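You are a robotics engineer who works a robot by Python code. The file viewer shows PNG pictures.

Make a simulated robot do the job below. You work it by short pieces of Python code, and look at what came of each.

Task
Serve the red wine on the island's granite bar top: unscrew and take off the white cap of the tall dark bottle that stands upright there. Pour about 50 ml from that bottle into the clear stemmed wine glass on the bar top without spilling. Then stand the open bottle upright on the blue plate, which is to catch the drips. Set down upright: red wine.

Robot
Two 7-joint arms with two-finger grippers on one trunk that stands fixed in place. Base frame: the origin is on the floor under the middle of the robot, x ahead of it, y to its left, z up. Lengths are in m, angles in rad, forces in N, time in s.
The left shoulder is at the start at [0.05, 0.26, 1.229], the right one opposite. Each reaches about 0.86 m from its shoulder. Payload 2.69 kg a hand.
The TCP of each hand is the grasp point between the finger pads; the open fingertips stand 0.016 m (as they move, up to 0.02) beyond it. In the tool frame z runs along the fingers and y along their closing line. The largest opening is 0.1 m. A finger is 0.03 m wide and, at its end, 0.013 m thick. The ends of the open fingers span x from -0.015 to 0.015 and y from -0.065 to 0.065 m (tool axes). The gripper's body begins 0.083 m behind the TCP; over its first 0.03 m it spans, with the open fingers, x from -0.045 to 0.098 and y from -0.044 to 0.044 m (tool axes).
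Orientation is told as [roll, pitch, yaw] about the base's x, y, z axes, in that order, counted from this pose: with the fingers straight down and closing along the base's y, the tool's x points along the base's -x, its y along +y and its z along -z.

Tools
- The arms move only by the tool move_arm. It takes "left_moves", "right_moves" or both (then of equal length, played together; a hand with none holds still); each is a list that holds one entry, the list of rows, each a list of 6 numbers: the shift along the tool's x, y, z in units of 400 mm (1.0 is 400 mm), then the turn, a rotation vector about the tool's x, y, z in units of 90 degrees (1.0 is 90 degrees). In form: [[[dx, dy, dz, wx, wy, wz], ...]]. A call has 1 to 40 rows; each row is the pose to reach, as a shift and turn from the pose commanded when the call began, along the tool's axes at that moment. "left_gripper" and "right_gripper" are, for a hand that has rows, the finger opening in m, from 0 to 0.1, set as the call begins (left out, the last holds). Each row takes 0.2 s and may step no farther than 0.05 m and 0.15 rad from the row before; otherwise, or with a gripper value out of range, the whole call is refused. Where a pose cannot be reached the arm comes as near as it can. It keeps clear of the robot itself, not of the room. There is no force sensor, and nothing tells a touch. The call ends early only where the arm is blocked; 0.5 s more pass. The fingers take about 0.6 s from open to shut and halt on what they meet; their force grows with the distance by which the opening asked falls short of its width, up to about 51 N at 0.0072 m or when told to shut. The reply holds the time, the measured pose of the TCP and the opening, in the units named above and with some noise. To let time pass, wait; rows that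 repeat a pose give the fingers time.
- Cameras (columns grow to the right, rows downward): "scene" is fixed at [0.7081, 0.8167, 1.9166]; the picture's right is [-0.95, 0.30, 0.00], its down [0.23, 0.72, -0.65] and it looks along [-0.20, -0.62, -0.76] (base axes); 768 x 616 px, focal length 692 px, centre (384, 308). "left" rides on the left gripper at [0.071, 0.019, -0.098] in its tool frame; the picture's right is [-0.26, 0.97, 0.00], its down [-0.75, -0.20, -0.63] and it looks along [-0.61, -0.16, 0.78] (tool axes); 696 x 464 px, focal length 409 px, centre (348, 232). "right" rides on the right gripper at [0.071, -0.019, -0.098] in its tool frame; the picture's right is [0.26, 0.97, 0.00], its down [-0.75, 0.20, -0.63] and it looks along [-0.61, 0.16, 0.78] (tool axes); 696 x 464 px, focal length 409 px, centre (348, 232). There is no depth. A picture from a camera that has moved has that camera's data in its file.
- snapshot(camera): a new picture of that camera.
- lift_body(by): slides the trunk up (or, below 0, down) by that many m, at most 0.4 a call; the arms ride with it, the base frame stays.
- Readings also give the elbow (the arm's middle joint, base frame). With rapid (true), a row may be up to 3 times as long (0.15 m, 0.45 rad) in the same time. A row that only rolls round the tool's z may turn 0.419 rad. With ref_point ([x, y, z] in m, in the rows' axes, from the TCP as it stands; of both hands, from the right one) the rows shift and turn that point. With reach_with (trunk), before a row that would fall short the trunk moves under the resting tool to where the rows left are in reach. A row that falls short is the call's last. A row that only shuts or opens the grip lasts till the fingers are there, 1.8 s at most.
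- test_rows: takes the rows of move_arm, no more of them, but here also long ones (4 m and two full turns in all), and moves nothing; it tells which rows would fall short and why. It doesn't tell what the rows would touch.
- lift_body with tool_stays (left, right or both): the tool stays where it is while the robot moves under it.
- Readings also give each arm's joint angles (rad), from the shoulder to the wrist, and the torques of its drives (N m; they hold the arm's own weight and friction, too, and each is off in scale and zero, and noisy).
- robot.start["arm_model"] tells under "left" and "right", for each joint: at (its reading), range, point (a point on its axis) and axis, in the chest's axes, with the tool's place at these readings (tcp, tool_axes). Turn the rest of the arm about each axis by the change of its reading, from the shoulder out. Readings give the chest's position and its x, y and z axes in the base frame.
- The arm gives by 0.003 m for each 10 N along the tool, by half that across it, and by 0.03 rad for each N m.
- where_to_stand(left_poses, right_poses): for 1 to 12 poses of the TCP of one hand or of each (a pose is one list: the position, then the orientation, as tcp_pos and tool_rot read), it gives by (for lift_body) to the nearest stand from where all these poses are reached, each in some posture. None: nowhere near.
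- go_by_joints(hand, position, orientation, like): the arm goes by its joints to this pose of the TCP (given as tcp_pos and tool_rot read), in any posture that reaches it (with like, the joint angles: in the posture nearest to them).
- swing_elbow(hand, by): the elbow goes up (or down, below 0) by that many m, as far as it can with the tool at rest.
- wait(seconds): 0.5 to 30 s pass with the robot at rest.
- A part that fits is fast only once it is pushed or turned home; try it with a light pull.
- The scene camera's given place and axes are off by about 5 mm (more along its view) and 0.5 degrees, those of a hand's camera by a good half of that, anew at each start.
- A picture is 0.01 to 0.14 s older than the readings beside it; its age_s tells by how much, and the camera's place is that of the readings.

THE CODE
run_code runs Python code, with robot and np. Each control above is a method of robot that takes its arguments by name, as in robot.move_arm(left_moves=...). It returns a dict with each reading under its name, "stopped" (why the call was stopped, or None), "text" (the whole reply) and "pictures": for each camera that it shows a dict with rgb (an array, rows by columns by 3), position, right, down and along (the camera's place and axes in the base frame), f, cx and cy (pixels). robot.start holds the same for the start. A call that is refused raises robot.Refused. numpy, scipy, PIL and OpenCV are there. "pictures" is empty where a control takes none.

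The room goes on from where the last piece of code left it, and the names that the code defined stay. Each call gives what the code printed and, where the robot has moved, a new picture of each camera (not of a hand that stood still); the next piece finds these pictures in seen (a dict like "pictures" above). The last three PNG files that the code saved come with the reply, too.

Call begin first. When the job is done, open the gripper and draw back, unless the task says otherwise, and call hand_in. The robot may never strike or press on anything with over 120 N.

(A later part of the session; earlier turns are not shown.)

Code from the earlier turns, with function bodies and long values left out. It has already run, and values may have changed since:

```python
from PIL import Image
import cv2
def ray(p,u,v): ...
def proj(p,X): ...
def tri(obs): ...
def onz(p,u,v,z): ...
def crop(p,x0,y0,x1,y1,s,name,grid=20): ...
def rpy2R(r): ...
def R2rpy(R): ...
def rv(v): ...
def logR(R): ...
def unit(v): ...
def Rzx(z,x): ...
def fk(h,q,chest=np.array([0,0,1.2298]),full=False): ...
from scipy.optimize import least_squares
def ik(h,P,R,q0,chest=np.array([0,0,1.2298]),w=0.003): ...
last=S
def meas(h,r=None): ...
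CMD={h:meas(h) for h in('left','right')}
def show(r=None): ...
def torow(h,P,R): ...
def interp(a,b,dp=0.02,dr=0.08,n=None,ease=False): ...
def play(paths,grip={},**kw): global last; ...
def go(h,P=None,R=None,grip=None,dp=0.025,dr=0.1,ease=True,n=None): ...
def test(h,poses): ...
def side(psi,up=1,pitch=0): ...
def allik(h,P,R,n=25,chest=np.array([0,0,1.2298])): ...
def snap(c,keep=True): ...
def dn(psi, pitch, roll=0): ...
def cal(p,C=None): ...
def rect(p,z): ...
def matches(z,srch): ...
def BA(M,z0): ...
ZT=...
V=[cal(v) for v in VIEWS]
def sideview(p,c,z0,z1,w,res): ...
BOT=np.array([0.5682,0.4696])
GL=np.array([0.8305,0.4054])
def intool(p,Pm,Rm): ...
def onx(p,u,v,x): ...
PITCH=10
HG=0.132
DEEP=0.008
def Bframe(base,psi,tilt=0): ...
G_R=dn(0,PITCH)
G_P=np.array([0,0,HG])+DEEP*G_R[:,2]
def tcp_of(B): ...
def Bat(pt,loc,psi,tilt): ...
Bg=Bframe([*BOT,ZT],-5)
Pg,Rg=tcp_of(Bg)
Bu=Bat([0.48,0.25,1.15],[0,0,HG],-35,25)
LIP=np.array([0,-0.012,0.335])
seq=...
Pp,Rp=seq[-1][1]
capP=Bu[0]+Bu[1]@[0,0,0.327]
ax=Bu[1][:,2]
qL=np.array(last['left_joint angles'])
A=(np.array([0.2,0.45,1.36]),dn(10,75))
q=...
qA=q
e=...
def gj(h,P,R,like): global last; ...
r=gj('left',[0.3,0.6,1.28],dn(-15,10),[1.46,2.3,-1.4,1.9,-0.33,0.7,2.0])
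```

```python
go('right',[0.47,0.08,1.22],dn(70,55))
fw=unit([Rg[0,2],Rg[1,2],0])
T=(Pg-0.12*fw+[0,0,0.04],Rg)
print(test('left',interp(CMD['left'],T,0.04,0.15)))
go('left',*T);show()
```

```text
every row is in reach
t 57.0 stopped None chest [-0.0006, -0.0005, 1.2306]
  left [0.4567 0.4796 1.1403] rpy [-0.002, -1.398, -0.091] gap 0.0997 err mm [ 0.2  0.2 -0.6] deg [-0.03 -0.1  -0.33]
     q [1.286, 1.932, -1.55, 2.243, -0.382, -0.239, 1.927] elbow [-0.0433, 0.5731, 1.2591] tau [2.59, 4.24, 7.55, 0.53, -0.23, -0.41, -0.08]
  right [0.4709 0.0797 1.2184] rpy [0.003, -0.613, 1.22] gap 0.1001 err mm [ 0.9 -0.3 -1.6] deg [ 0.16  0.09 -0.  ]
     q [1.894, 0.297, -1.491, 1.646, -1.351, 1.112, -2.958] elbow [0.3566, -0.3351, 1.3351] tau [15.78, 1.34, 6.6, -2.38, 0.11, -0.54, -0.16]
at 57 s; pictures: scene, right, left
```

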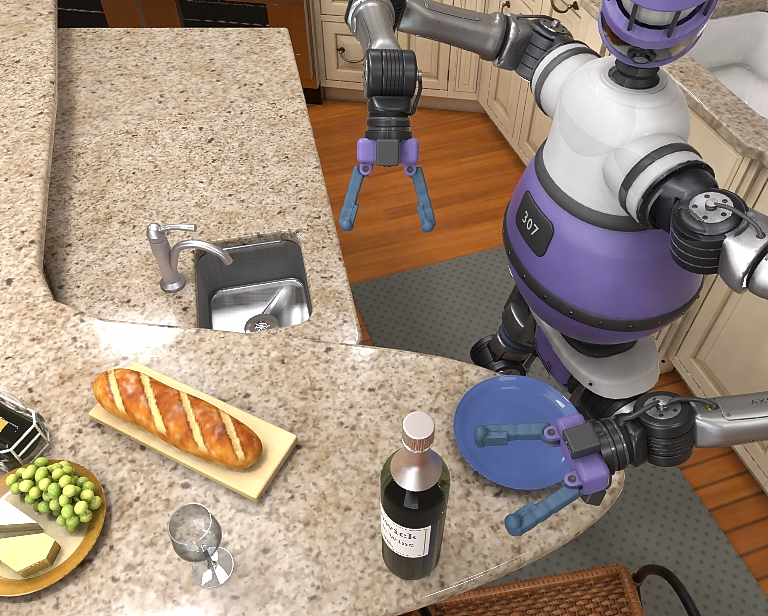

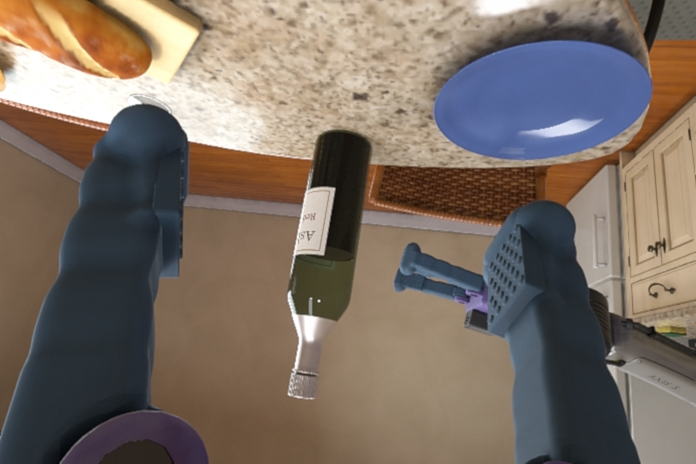

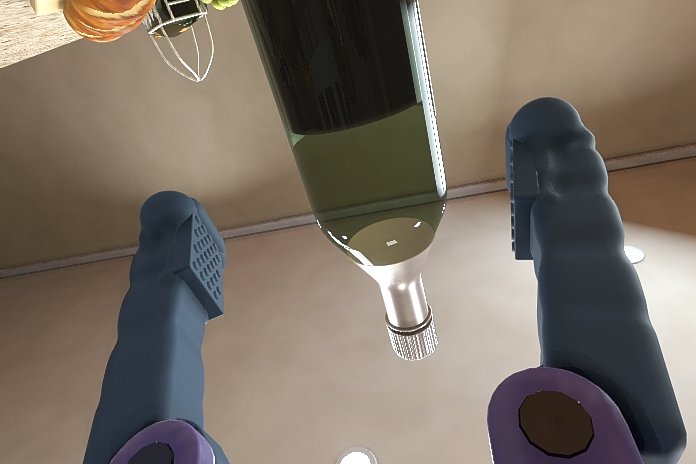

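```python
PROF=np.array([[0,0.036],[0.004,0.0395],[0.22,0.0395],[0.231,0.036],[0.245,0.0275],[0.273,0.0142],[0.307,0.0142],[0.312,0.0165],[0.3372,0.0165]])
th=np.linspace(0,2*np.pi,73)
def circ(B,h,r): return B[0]+(B[1]@np.stack([r*np.cos(th),r*np.sin(th),h+0*th])).T
def draw(im,p,pts,col=(0,255,0),s=1,o=(0,0)):
    if ((pts-p['position'])@p['along']).min()<0.01:return
    uv=((proj(p,pts)-o)*s-0.5)*16;cv2.polylines(im,[np.clip(uv,-1e6,1e6).astype(np.int32)],False,col,1,cv2.LINE_AA,4)
def overlay(p,B,s=2,box=None,prof=None):
    x0,y0,x1,y1=box or (0,0,p['rgb'].shape[1],p['rgb'].shape[0])
    im=cv2.resize(np.ascontiguousarray(p['rgb'][y0:y1,x0:x1]),None,fx=s,fy=s,interpolation=cv2.INTER_CUBIC)
    for h,r in (PROF if prof is None else prof): draw(im,p,circ(B,h,r),s=s,o=(x0,y0))
    return im
pr=cal(snap('right'));
# plate rim
def blue_edge(p):
    im=p['rgb'].astype(int);m=((im[...,2]>im[...,0]+30)&(im[...,2]>im[...,1]+22)&(im[...,2]>110)).astype(np.uint8)
    cs,_=cv2.findContours(m,cv2.RETR_EXTERNAL,cv2.CHAIN_APPROX_NONE);c0=proj(p,np.array([0.344,0.35,0.985]))
    cs=[c for c in cs if len(c)>150];c=min(cs,key=lambda c:np.linalg.norm(c[:,0].mean(0)-c0))[:,0].astype(float)
    c=c[(c[:,0]>2)&(c[:,1]>2)&(c[:,0]<m.shape[1]-3)];ce=c.mean(0);return c+0.5+0.5*(c-ce)/np.linalg.norm(c-ce,axis=1)[:,None]
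E=[(p,blue_edge(p)[::4]) for p in[V[0],V[1],V[2],V[4],V[9],V[10],pr]]
def f(x): return np.concatenate([[np.linalg.norm(onz(p,u,v,x[2])[:2]-x[:2])-x[3] for u,v in c] for p,c in E])*1e3
s=least_squares(f,[0.344,0.35,0.985,0.1],loss='soft_l1',f_scale=0.5);print('plate',s.x,np.median(abs(s.fun)));PL=s.x
go('left',Pg-0.09*fw);show()
pl=cal(snap('left',False));pr=cal(snap('right',False))
Image.fromarray(overlay(pl,Bg)).save('a.png');Image.fromarray(overlay(pr,Bg,3,(250,20,660,420))[::-1,::-1]).save('b.png')
```

```text
plate [0.3504 0.3497 0.99   0.0996] 0.6071890994858026
t 58.2 stopped None chest [-0.0006, -0.0006, 1.2306]
  left [0.4864 0.4771 1.0989] rpy [-0.001, -1.397, -0.086] gap 0.0997 err mm [ 0.   0.3 -2. ] deg [-0.01 -0.04  0.02]
     q [1.419, 1.796, -1.768, 2.145, -0.576, -0.304, 2.053] elbow [-0.0065, 0.5859, 1.2355] tau [4.91, 1.84, 7.72, 0.76, -0.35, -0.39, 0.0]
  right [0.471  0.0796 1.2185] rpy [0.003, -0.613, 1.22] gap 0.1001 err mm [ 1.  -0.4 -1.5] deg [ 0.16  0.09 -0.  ]
     q [1.894, 0.297, -1.491, 1.646, -1.351, 1.112, -2.958] elbow [0.3566, -0.3351, 1.3351] tau [15.33, 1.26, 6.58, -2.19, 0.1, -0.57, -0.16]
at 58 s; pictures: scene, left, a.png, b.png
```

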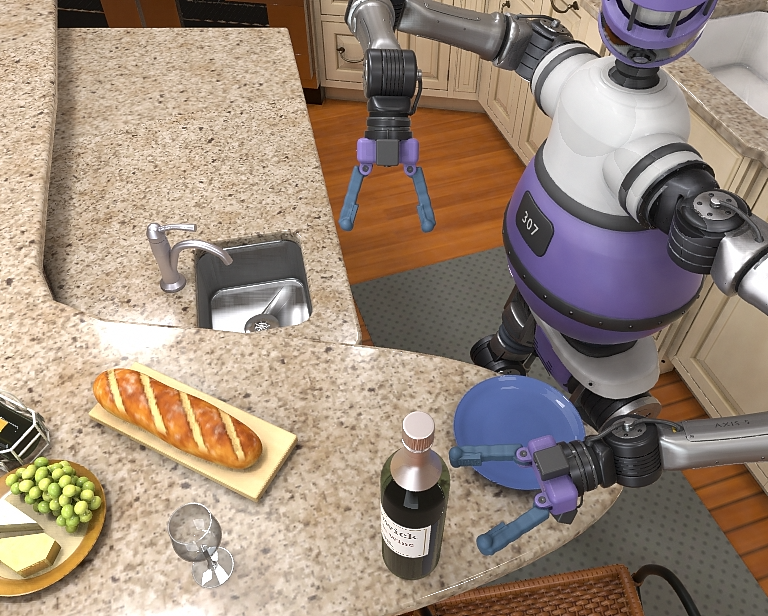

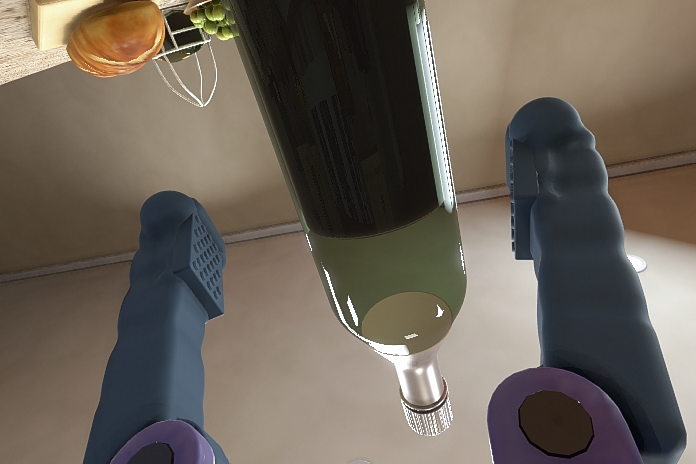

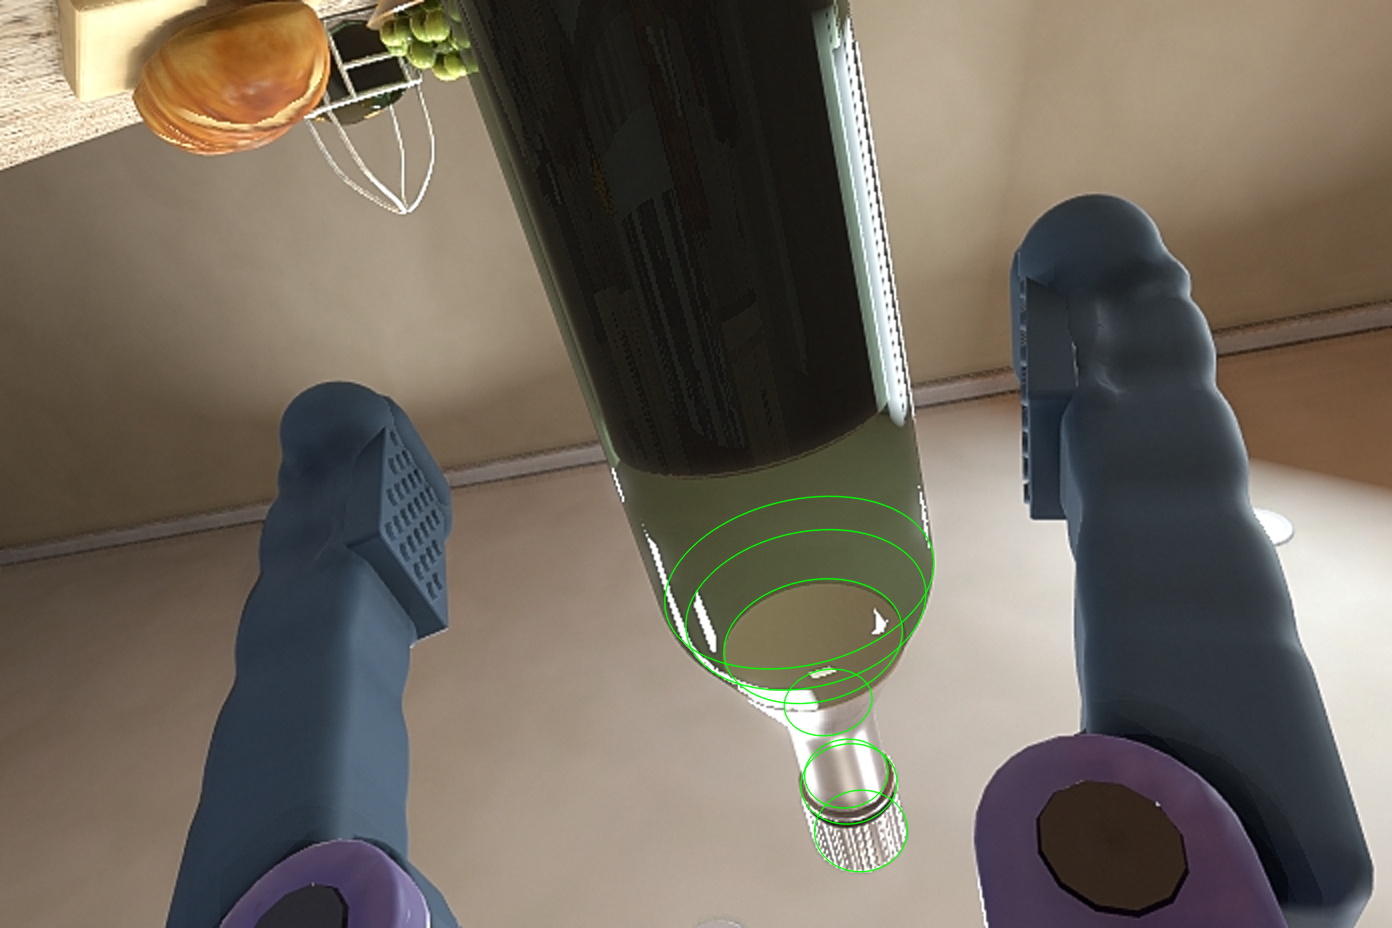

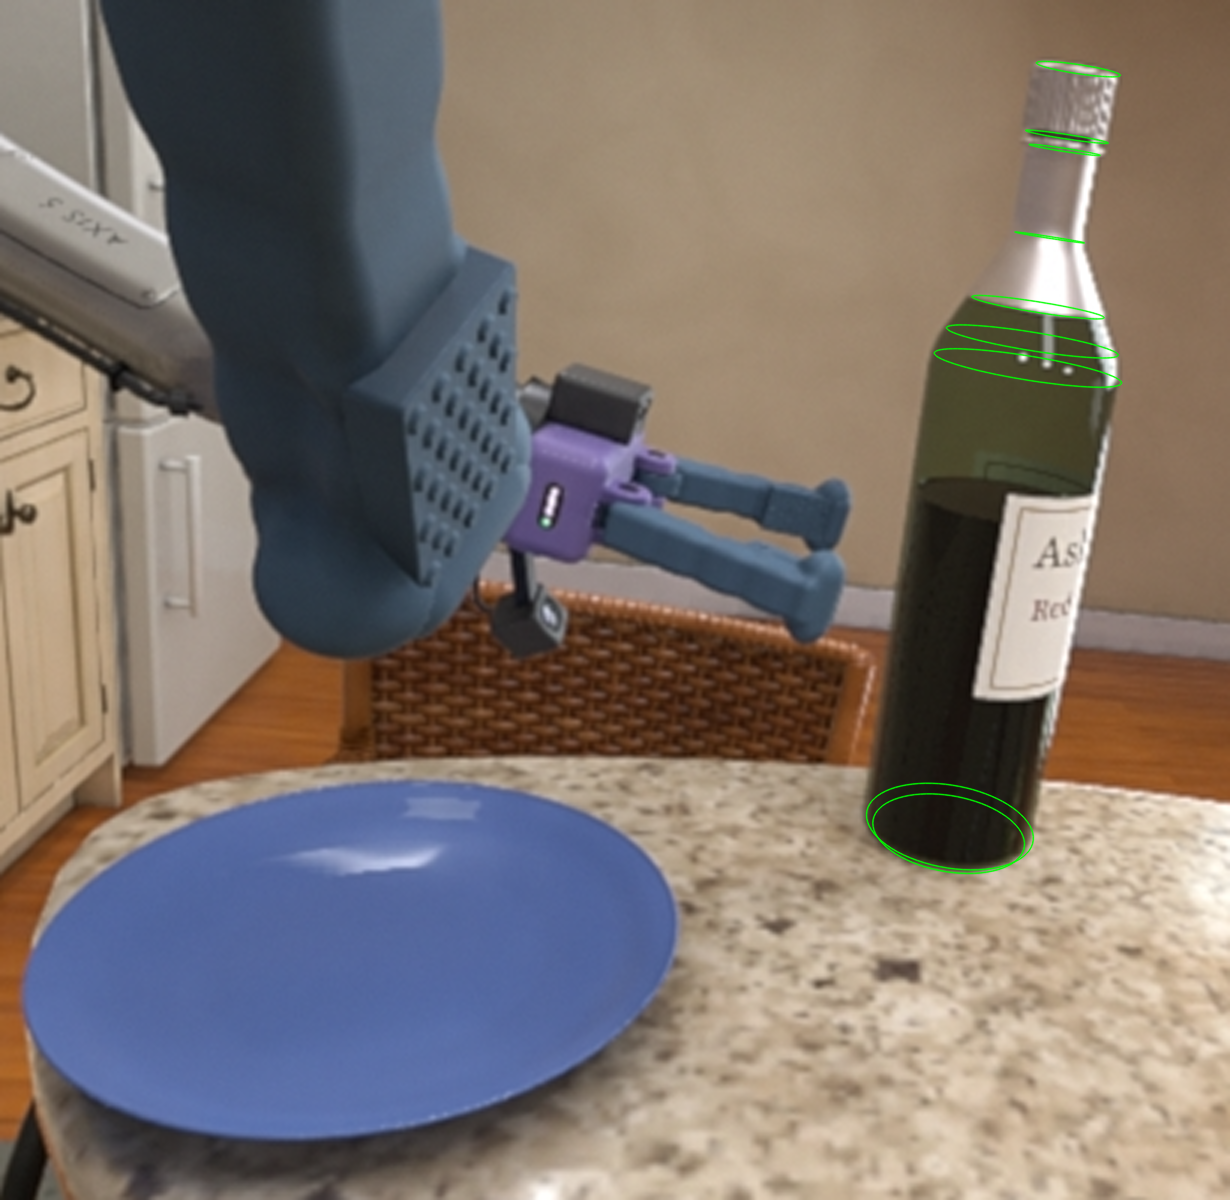

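```python
go('left',Pg+[0,0,0.001],dp=0.015);last=robot.wait(seconds=0.5);show()
pl=cal(snap('left',False));pr=cal(snap('right',False))
Image.fromarray(overlay(pl,Bg,1)).save('a.png');Image.fromarray(overlay(pr,Bg,3,(250,100,520,420))[::-1,::-1]).save('b.png')
```

```text
t 61.1 stopped None chest [-0.0006, -0.0005, 1.2306]
  left [0.5756 0.4681 1.1023] rpy [0.0, -1.397, -0.088] gap 0.0997 err mm [-0.4 -0.8  0.4] deg [-0.   -0.04 -0.04]
     q [1.377, 1.529, -1.658, 1.916, -0.344, -0.316, 1.878] elbow [0.0827, 0.5878, 1.2232] tau [8.28, 2.51, 8.59, 0.5, -0.32, -0.27, -0.03]
  right [0.471  0.0797 1.2185] rpy [0.003, -0.613, 1.22] gap 0.1001 err mm [ 1.  -0.3 -1.5] deg [ 0.16  0.09 -0.  ]
     q [1.894, 0.295, -1.491, 1.646, -1.351, 1.112, -2.958] elbow [0.3566, -0.3351, 1.3351] tau [15.49, 1.32, 6.64, -2.02, 0.1, -0.57, -0.13]
at 61 s; pictures: scene, left, a.png, b.png
```

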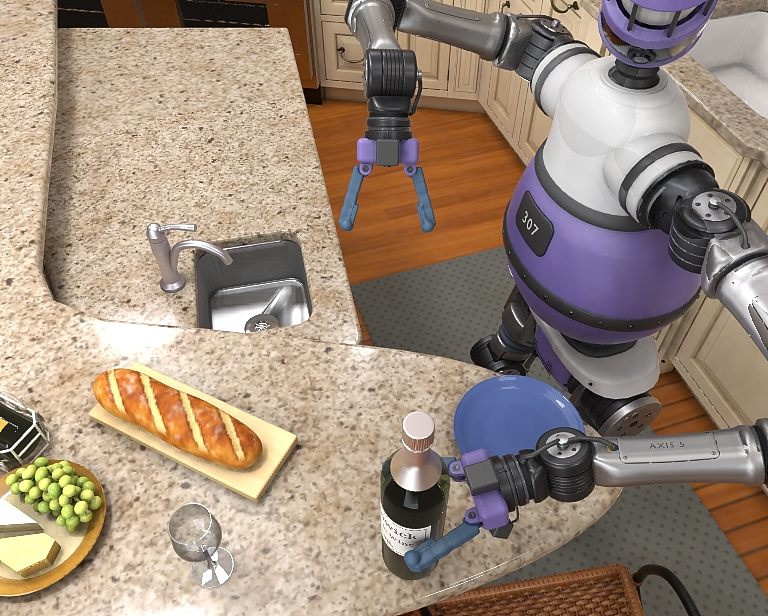

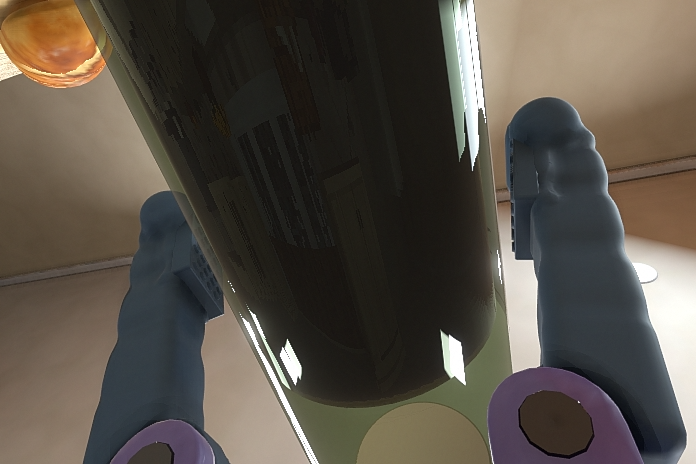

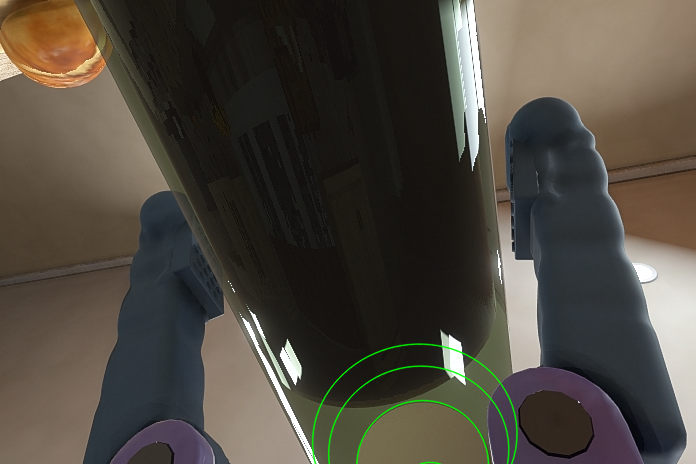

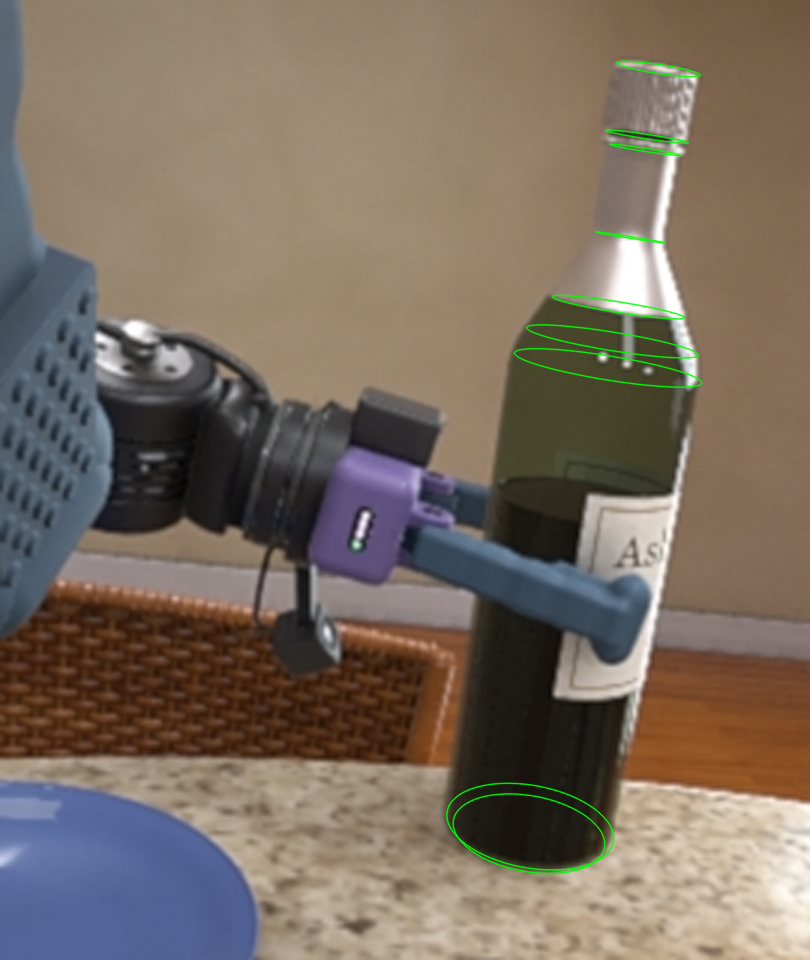

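```python
go('left',CMD['left'][0]+[0,0.0005,0],n=2)
for g in(0.088,0.081,0.06):
    go('left',grip=g,n=4);print(g,last['left_finger_gap'])
go('left',grip=0.0,n=3)
show();TAU0=np.array(last['left_joint torques'])
pl=cal(snap('left',False));pr=cal(snap('right',False));PL_GRASP=pl
Image.fromarray(overlay(pl,Bg,1)).save('a.png');Image.fromarray(overlay(pr,Bg,3,(250,100,520,420))[::-1,::-1]).save('b.png')
```

```text
0.088 0.0874
0.081 0.0856
0.06 0.085
t 66.0 stopped None chest [-0.0006, -0.0005, 1.2306]
  left [0.5766 0.4691 1.1021] rpy [-0.006, -1.395, -0.087] gap 0.085 err mm [ 0.6 -0.3  0.2] deg [-0.05  0.08 -0.32]
     q [1.375, 1.529, -1.656, 1.913, -0.349, -0.312, 1.883] elbow [0.0827, 0.5878, 1.2232] tau [8.44, 2.61, 8.63, 0.6, -0.35, -0.23, -0.02]
  right [0.471  0.0797 1.2185] rpy [0.003, -0.613, 1.22] gap 0.1001 err mm [ 1.  -0.3 -1.5] deg [ 0.16  0.09 -0.  ]
     q [1.894, 0.295, -1.491, 1.646, -1.351, 1.112, -2.958] elbow [0.3566, -0.3351, 1.3351] tau [15.6, 1.31, 6.61, -2.13, 0.08, -0.55, -0.14]
at 66 s; pictures: scene, left, a.png, b.png
```

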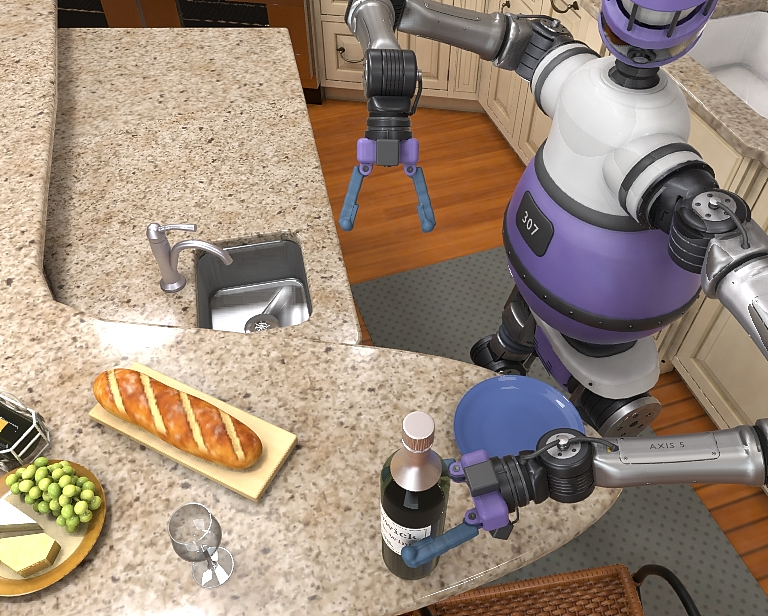

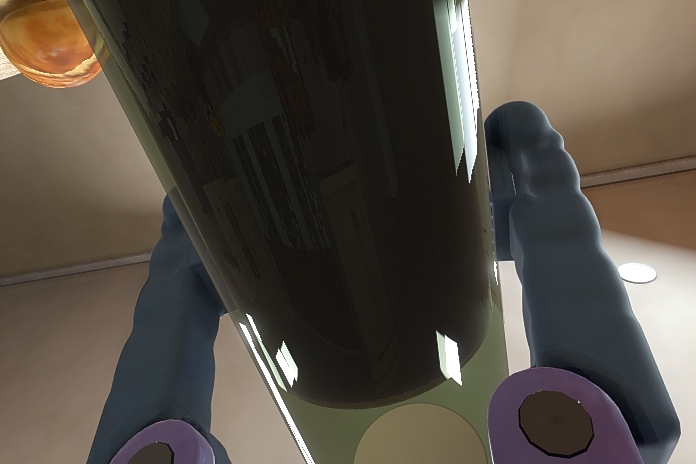

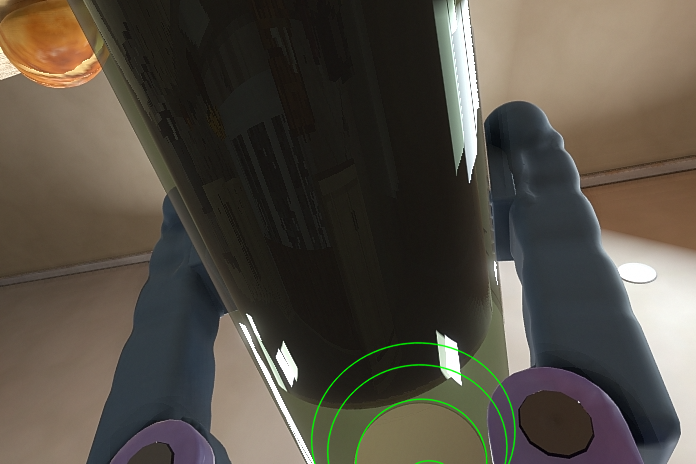

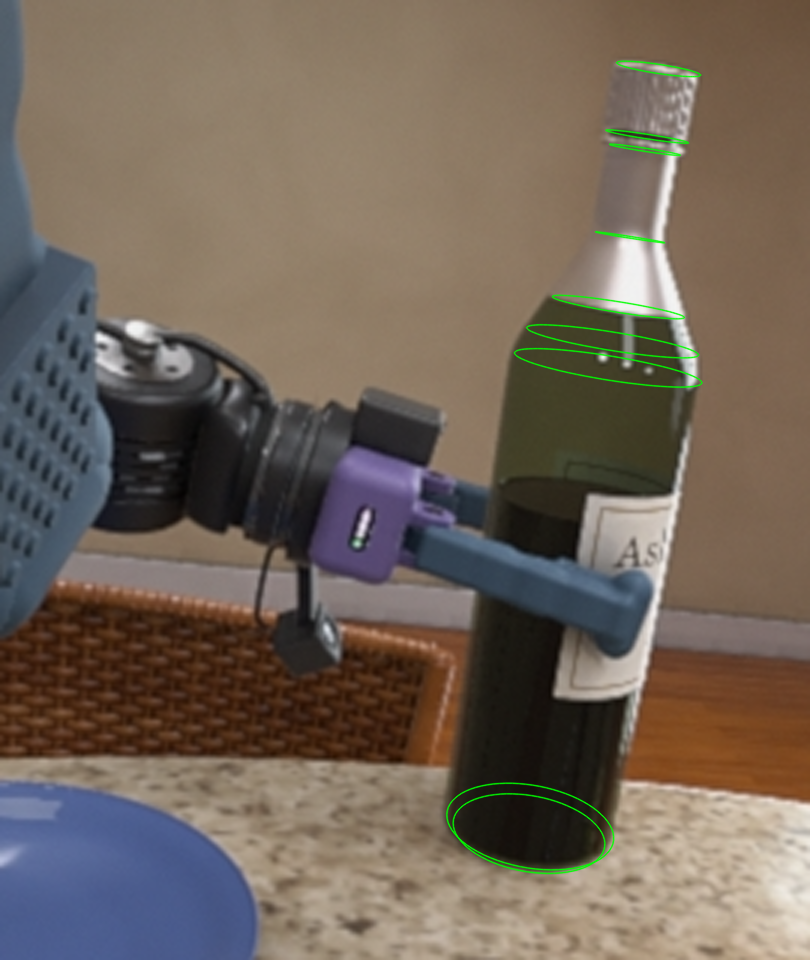

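```python
Pm,Rm=meas('left')
BT=(Rm.T@(Bg[0]-Pm),Rm.T@Bg[1])   # bottle in the left tool frame
def bottle(r=None):
    P,R=meas('left',r);return P+R@BT[0],R@BT[1]
def tcp_of(B):
    R=B[1]@BT[1].T;return B[0]-R@BT[0],R
go('left',CMD['left'][0]+[0,0,0.025],dp=0.006);show()
a=snap('left',False);last=robot.wait(seconds=4);show()
pl=cal(snap('left',False));pr=cal(snap('right',False))
Image.fromarray(np.hstack([a['rgb'],overlay(pl,bottle(),1)])).save('a.png');Image.fromarray(overlay(pr,bottle(),3,(250,100,520,450))[::-1,::-1]).save('b.png')
```

```text
t 68.2 stopped None chest [0.0009, -0.0004, 1.2297]
  left [0.5773 0.4707 1.1255] rpy [-0.009, -1.398, -0.08] gap 0.085 err mm [ 1.3  1.3 -1.4] deg [-0.1  -0.09 -0.09]
     q [1.424, 1.546, -1.63, 1.932, -0.112, -0.3, 1.662] elbow [0.0792, 0.5874, 1.2221] tau [14.25, 2.4, 14.9, 0.53, -1.07, -0.24, 0.01]
  right [0.4722 0.0808 1.2185] rpy [0.001, -0.612, 1.217] gap 0.1001 err mm [ 2.2  0.8 -1.5] deg [ 0.08  0.02 -0.24]
     q [1.894, 0.295, -1.491, 1.646, -1.351, 1.114, -2.958] elbow [0.3566, -0.3351, 1.3351] tau [15.61, 1.52, 6.44, -2.22, 0.13, -0.59, -0.12]
t 72.2 stopped None chest [0.0009, -0.0003, 1.2297]
  left [0.5772 0.4692 1.1273] rpy [-0.009, -1.398, -0.08] gap 0.085 err mm [ 1.2 -0.2  0.4] deg [-0.1  -0.09 -0.09]
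     q [1.424, 1.546, -1.63, 1.936, -0.112, -0.304, 1.662] elbow [0.0792, 0.5874, 1.2221] tau [14.44, 2.42, 14.98, 0.71, -1.02, -0.26, -0.03]
  right [0.4722 0.0808 1.2184] rpy [0.001, -0.612, 1.217] gap 0.1001 err mm [ 2.2  0.8 -1.6] deg [ 0.08  0.02 -0.24]
     q [1.894, 0.295, -1.491, 1.646, -1.351, 1.112, -2.958] elbow [0.3566, -0.3351, 1.3351] tau [15.66, 1.27, 6.74, -2.19, 0.09, -0.61, -0.12]
at 72 s; pictures: scene, left, a.png, b.png
```

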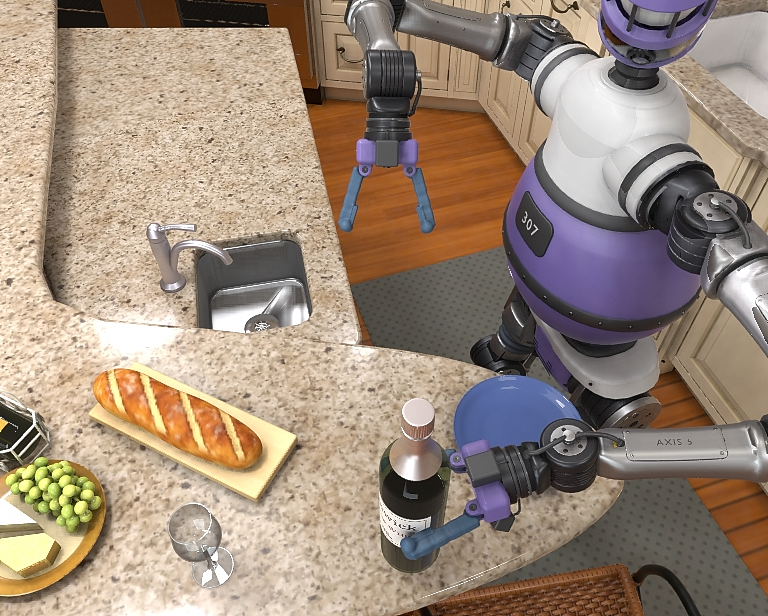

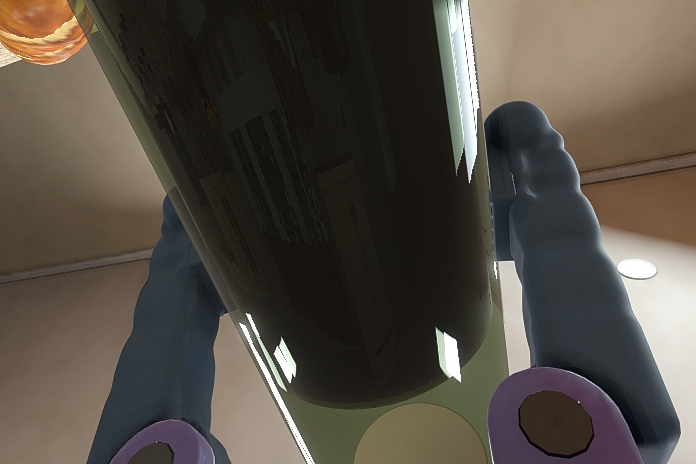

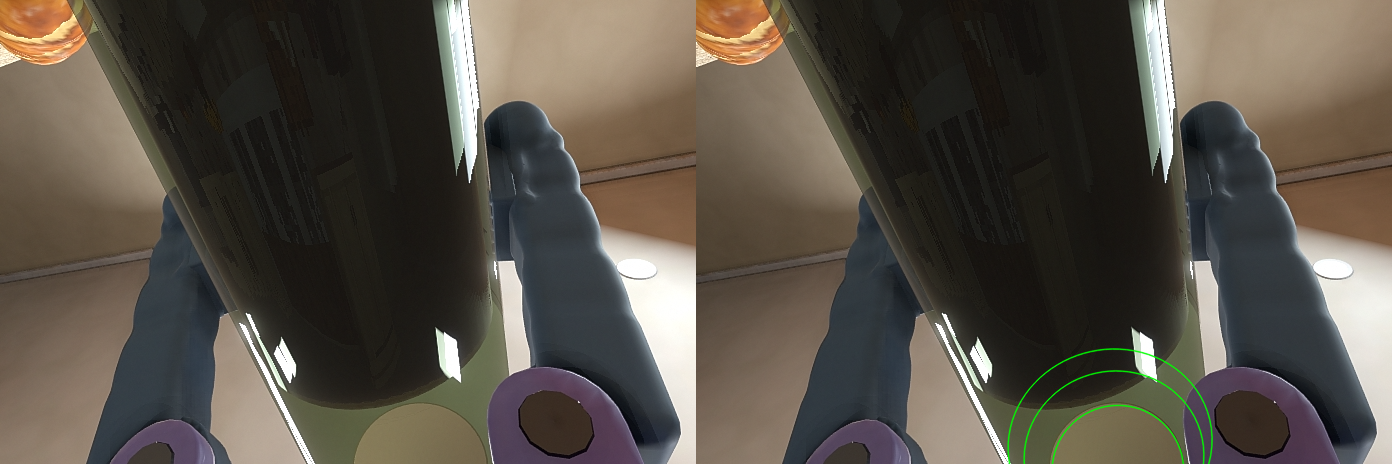

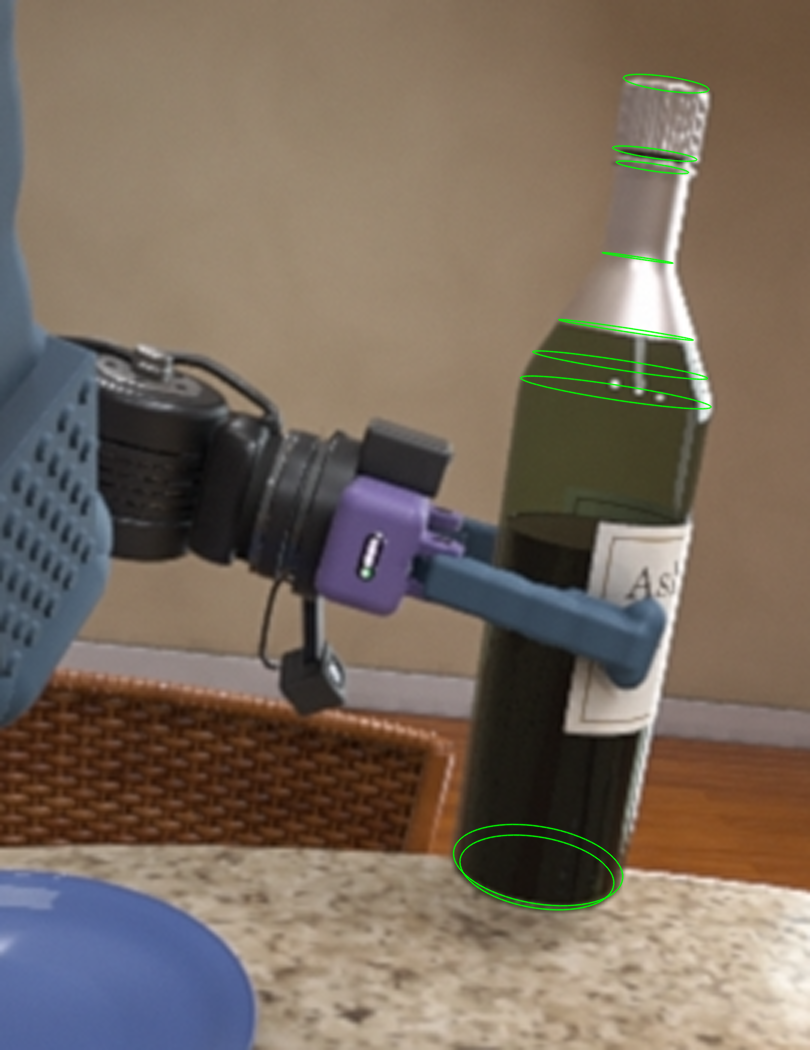

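```python
HC=0.3372 # cap top above the base
for pt,psi,tilt in[([0.48,0.225,1.125],-42,25),([0.48,0.225,1.125],-42,30),([0.47,0.21,1.125],-45,22)]:
    Bu=Bat(pt,[0,0,HG],psi,tilt);Tu=tcp_of(Bu)
    q=np.array(last['left_joint angles'])
    for P,R in interp(CMD['left'],Tu,0.04,0.15): q,e=ik('left',P,R,q)
    ax=Bu[1][:,2];cp=Bu[0]+ax*(HC-0.008)
    print('base',Bu[0],'cap',cp,'qL',np.round(q,2),e,test('left',interp(CMD['left'],Tu,0.04,0.15)))
    for d in(0,0.07):
        qr,e=ik('right',cp+ax*d,Rzx(-ax,[0,1,0]),np.array([2.0,0.2,-1.4,1.4,-1.3,1.3,0]));print('   qR',np.round(qr,2),e,fk('right',qr,full=True)[2][3])
```

```text
base [0.5173 0.2665 1.0054] cap [0.4242 0.1631 1.3037] qL [ 1.5   1.41 -1.77  2.31 -0.26 -0.26  1.25] 4.3077034737525784e-05 every row is in reach
   qR [ 2.14 -0.1  -1.42  1.29 -1.3   1.45 -0.14] 2.5046116755975734e-05 [ 0.3238 -0.2084  1.4077]
   qR [ 2.23 -0.07 -1.34  1.24 -1.23  1.56 -0.17] 3.361943495490953e-05 [ 0.3056 -0.2188  1.4353]
base [0.5242 0.274  1.0107] cap [0.414  0.1517 1.2958] qL [ 1.5   1.41 -1.77  2.32 -0.29 -0.28  1.19] 4.391610177779312e-05 every row is in reach
   qR [ 2.13 -0.01 -1.42  1.47 -1.37  1.35 -0.06] 6.825850464269013e-06 [ 0.3281 -0.2377  1.4071]
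   qR [ 2.22  0.04 -1.34  1.46 -1.28  1.46 -0.09] 1.1361003343381973e-05 [ 0.3104 -0.2547  1.4334]
base [0.505  0.245  1.0026] cap [0.4178 0.1578 1.3078] qL [ 1.52  1.4  -1.79  2.33 -0.27 -0.22  1.3 ] 4.229135183348772e-05 every row is in reach
   qR [ 2.16 -0.12 -1.41  1.26 -1.27  1.51 -0.15] 3.021766196190606e-05 [ 0.3194 -0.2025  1.4125]
   qR [ 2.26 -0.1  -1.34  1.18 -1.2   1.62 -0.18] 4.2221876557796245e-05 [ 0.2997 -0.2079  1.4401]
at 72 s; pictures: scene
```

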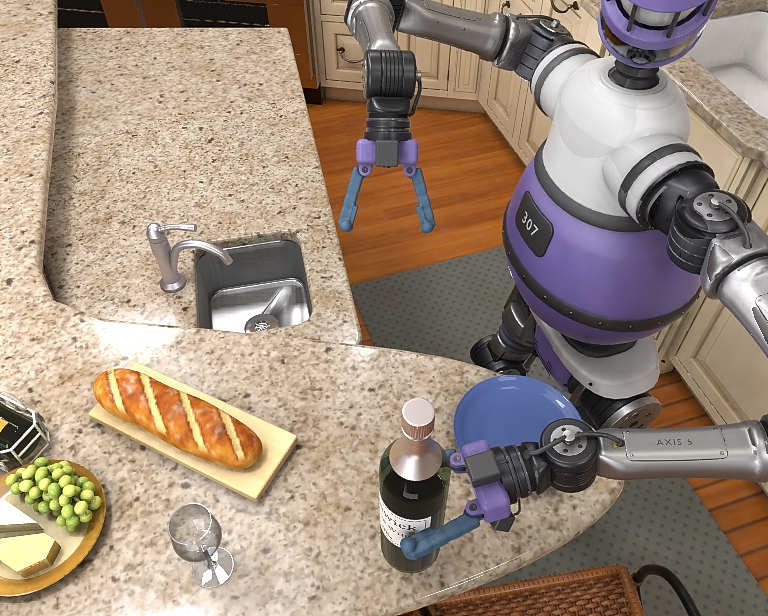

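```python
Bu=Bat([0.48,0.225,1.125],[0,0,HG],-42,25);Tu=tcp_of(Bu)
ax=Bu[1][:,2];cp=Bu[0]+ax*(HC-0.008)
Rr0=Rzx(-ax,[0,1,0])    # q7 about -0.15
def rollR(R,a): return R@rv([0,0,a])
Rstart=rollR(Rr0,-2.5)
T=(cp+0.10*ax,Rstart)
print(test('right',interp(CMD['right'],T,0.04,0.15)))
go('right',*T);show()
path=[(T[0],rollR(Rr0,a)) for a in np.linspace(-2.5,2.85,25)[1:]]
print(test('right',path))
play({'right':path},{'right':0.07});show()
```

```text
every row is in reach
t 75.7 stopped None chest [0.0018, 0.0011, 1.2293]
  left [0.5772 0.4692 1.1273] rpy [-0.009, -1.398, -0.08] gap 0.085 err mm [ 1.2 -0.2  0.4] deg [-0.1  -0.09 -0.09]
     q [1.426, 1.546, -1.628, 1.936, -0.099, -0.302, 1.649] elbow [0.0763, 0.5898, 1.225] tau [14.5, 2.4, 14.98, 0.59, -0.99, -0.21, -0.02]
  right [0.3973 0.1299 1.3922] rpy [-0.062, -0.431, 0.99] gap 0.1001 err mm [ 1.3 -1.8 -2.2] deg [ 0.06  0.16 -0.07]
     q [2.316, -0.04, -1.374, 1.211, -1.131, 1.562, -2.705] elbow [0.2902, -0.2262, 1.4551] tau [12.46, 5.69, 4.25, -3.69, -0.01, -0.32, -0.12]
right hand would fall short: row 15, 16, 17, 18, 19, 20, 21, 22, 23, 24 (row 15: joint 7 at its end (1 is at the shoulder); short by 0.002 m and 2.566 rad; another posture of the arm reaches the last pose; with reach_with the robot looks for a place from which the rows are in reach)
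t 80.9 stopped None chest [0.002, 0.0013, 1.229]
  left [0.5771 0.4695 1.1273] rpy [-0.011, -1.398, -0.078] gap 0.085 err mm [1.1 0.1 0.4] deg [-0.12 -0.09 -0.09]
     q [1.428, 1.548, -1.628, 1.937, -0.096, -0.302, 1.648] elbow [0.076, 0.5878, 1.2255] tau [14.35, 2.37, 14.97, 0.52, -1.11, -0.14, 0.01]
  right [0.3981 0.1315 1.3926] rpy [-0.39, -0.204, 1.949] gap 0.0701 err mm [ 2.1 -0.2 -1.8] deg [ 0.08 -0.03 -0.16]
     q [2.724, -0.086, -1.97, 1.206, -0.471, 1.26, 2.351] elbow [0.1932, -0.2161, 1.5289] tau [10.13, 8.14, 1.09, -6.21, 0.17, -0.47, -0.16]
at 81 s; pictures: scene, right
```

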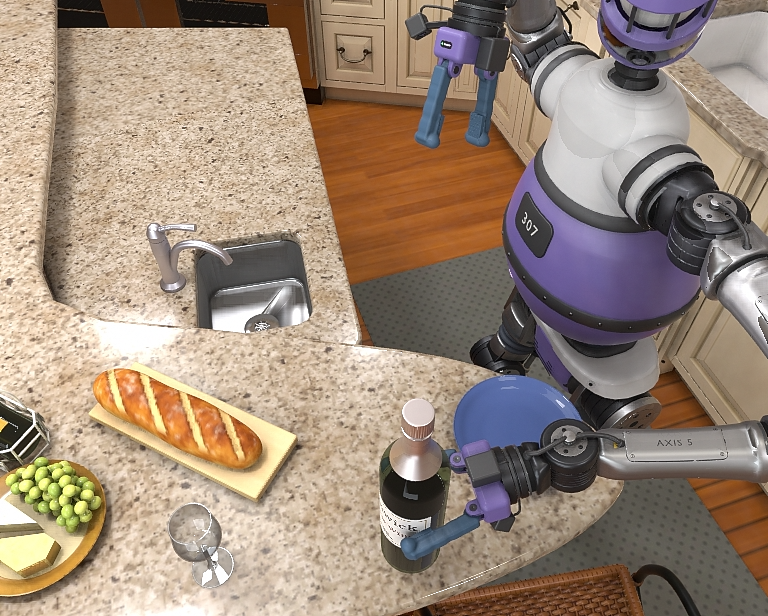

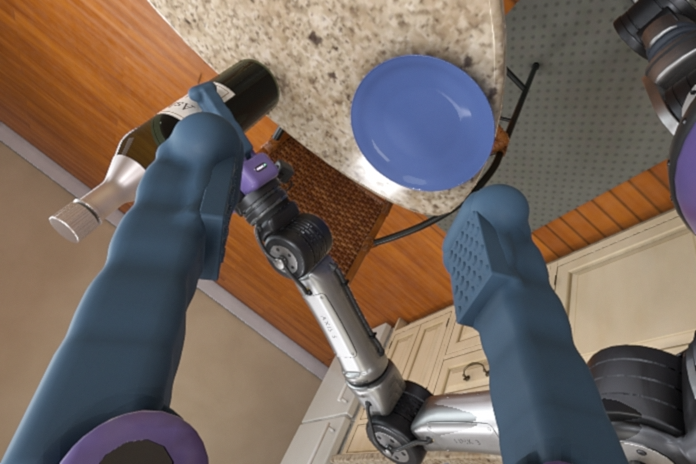

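```python
def Binterp(B0,B1,loc,dp=0.015,dr=0.05,n=None):
    loc=np.array(loc,float)
    ps=interp((B0[0]+B0[1]@loc,B0[1]),(B1[0]+B1[1]@loc,B1[1]),dp,dr,n,True)
    return [tcp_of((p-R@loc,R)) for p,R in ps]
def Bcmd():
    P,R=CMD['left'];return P+R@BT[0],R@BT[1]
def checked(h,path,grip=None):
    t=test(h,path[:40])
    if 'every row is in reach' not in t: print(t);raise RuntimeError('not in reach')
    return play({h:path},{} if grip is None else {h:grip})
go('left',CMD['left'][0]+[0,0,0.012],dp=0.006)
checked('left',Binterp(Bcmd(),Bu,[0,0,HG]));last=robot.wait(seconds=1);show()
pr=cal(snap('right',False));ps=cal(snap('scene',False));pl=cal(snap('left',False))
Image.fromarray(overlay(pr,bottle(),2)).save('a.png');Image.fromarray(overlay(ps,bottle(),3,(340,100,640,460))).save('b.png')
```

```text
t 88.6 stopped None chest [0.0006, 0.0, 1.232]
  left [0.4858 0.219  1.1265] rpy [1.195, -1.104, -1.9] gap 0.085 err mm [-0.6 -0.6  1.6] deg [ 0.02  0.3  -0.23]
     q [1.405, 1.41, -1.663, 2.314, -0.195, -0.253, 1.175] elbow [0.1207, 0.5845, 1.2209] tau [13.44, 1.56, 12.6, 2.47, -1.0, -0.14, -0.15]
  right [0.3971 0.131  1.3941] rpy [-0.39, -0.204, 1.951] gap 0.0701 err mm [ 1.1 -0.7 -0.3] deg [ 0.08 -0.03 -0.05]
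     q [2.724, -0.082, -1.972, 1.216, -0.471, 1.251, 2.349] elbow [0.1911, -0.2141, 1.5302] tau [9.89, 7.59, 1.33, -6.4, 0.08, -0.42, -0.15]
at 89 s; pictures: scene, left, a.png, b.png
```

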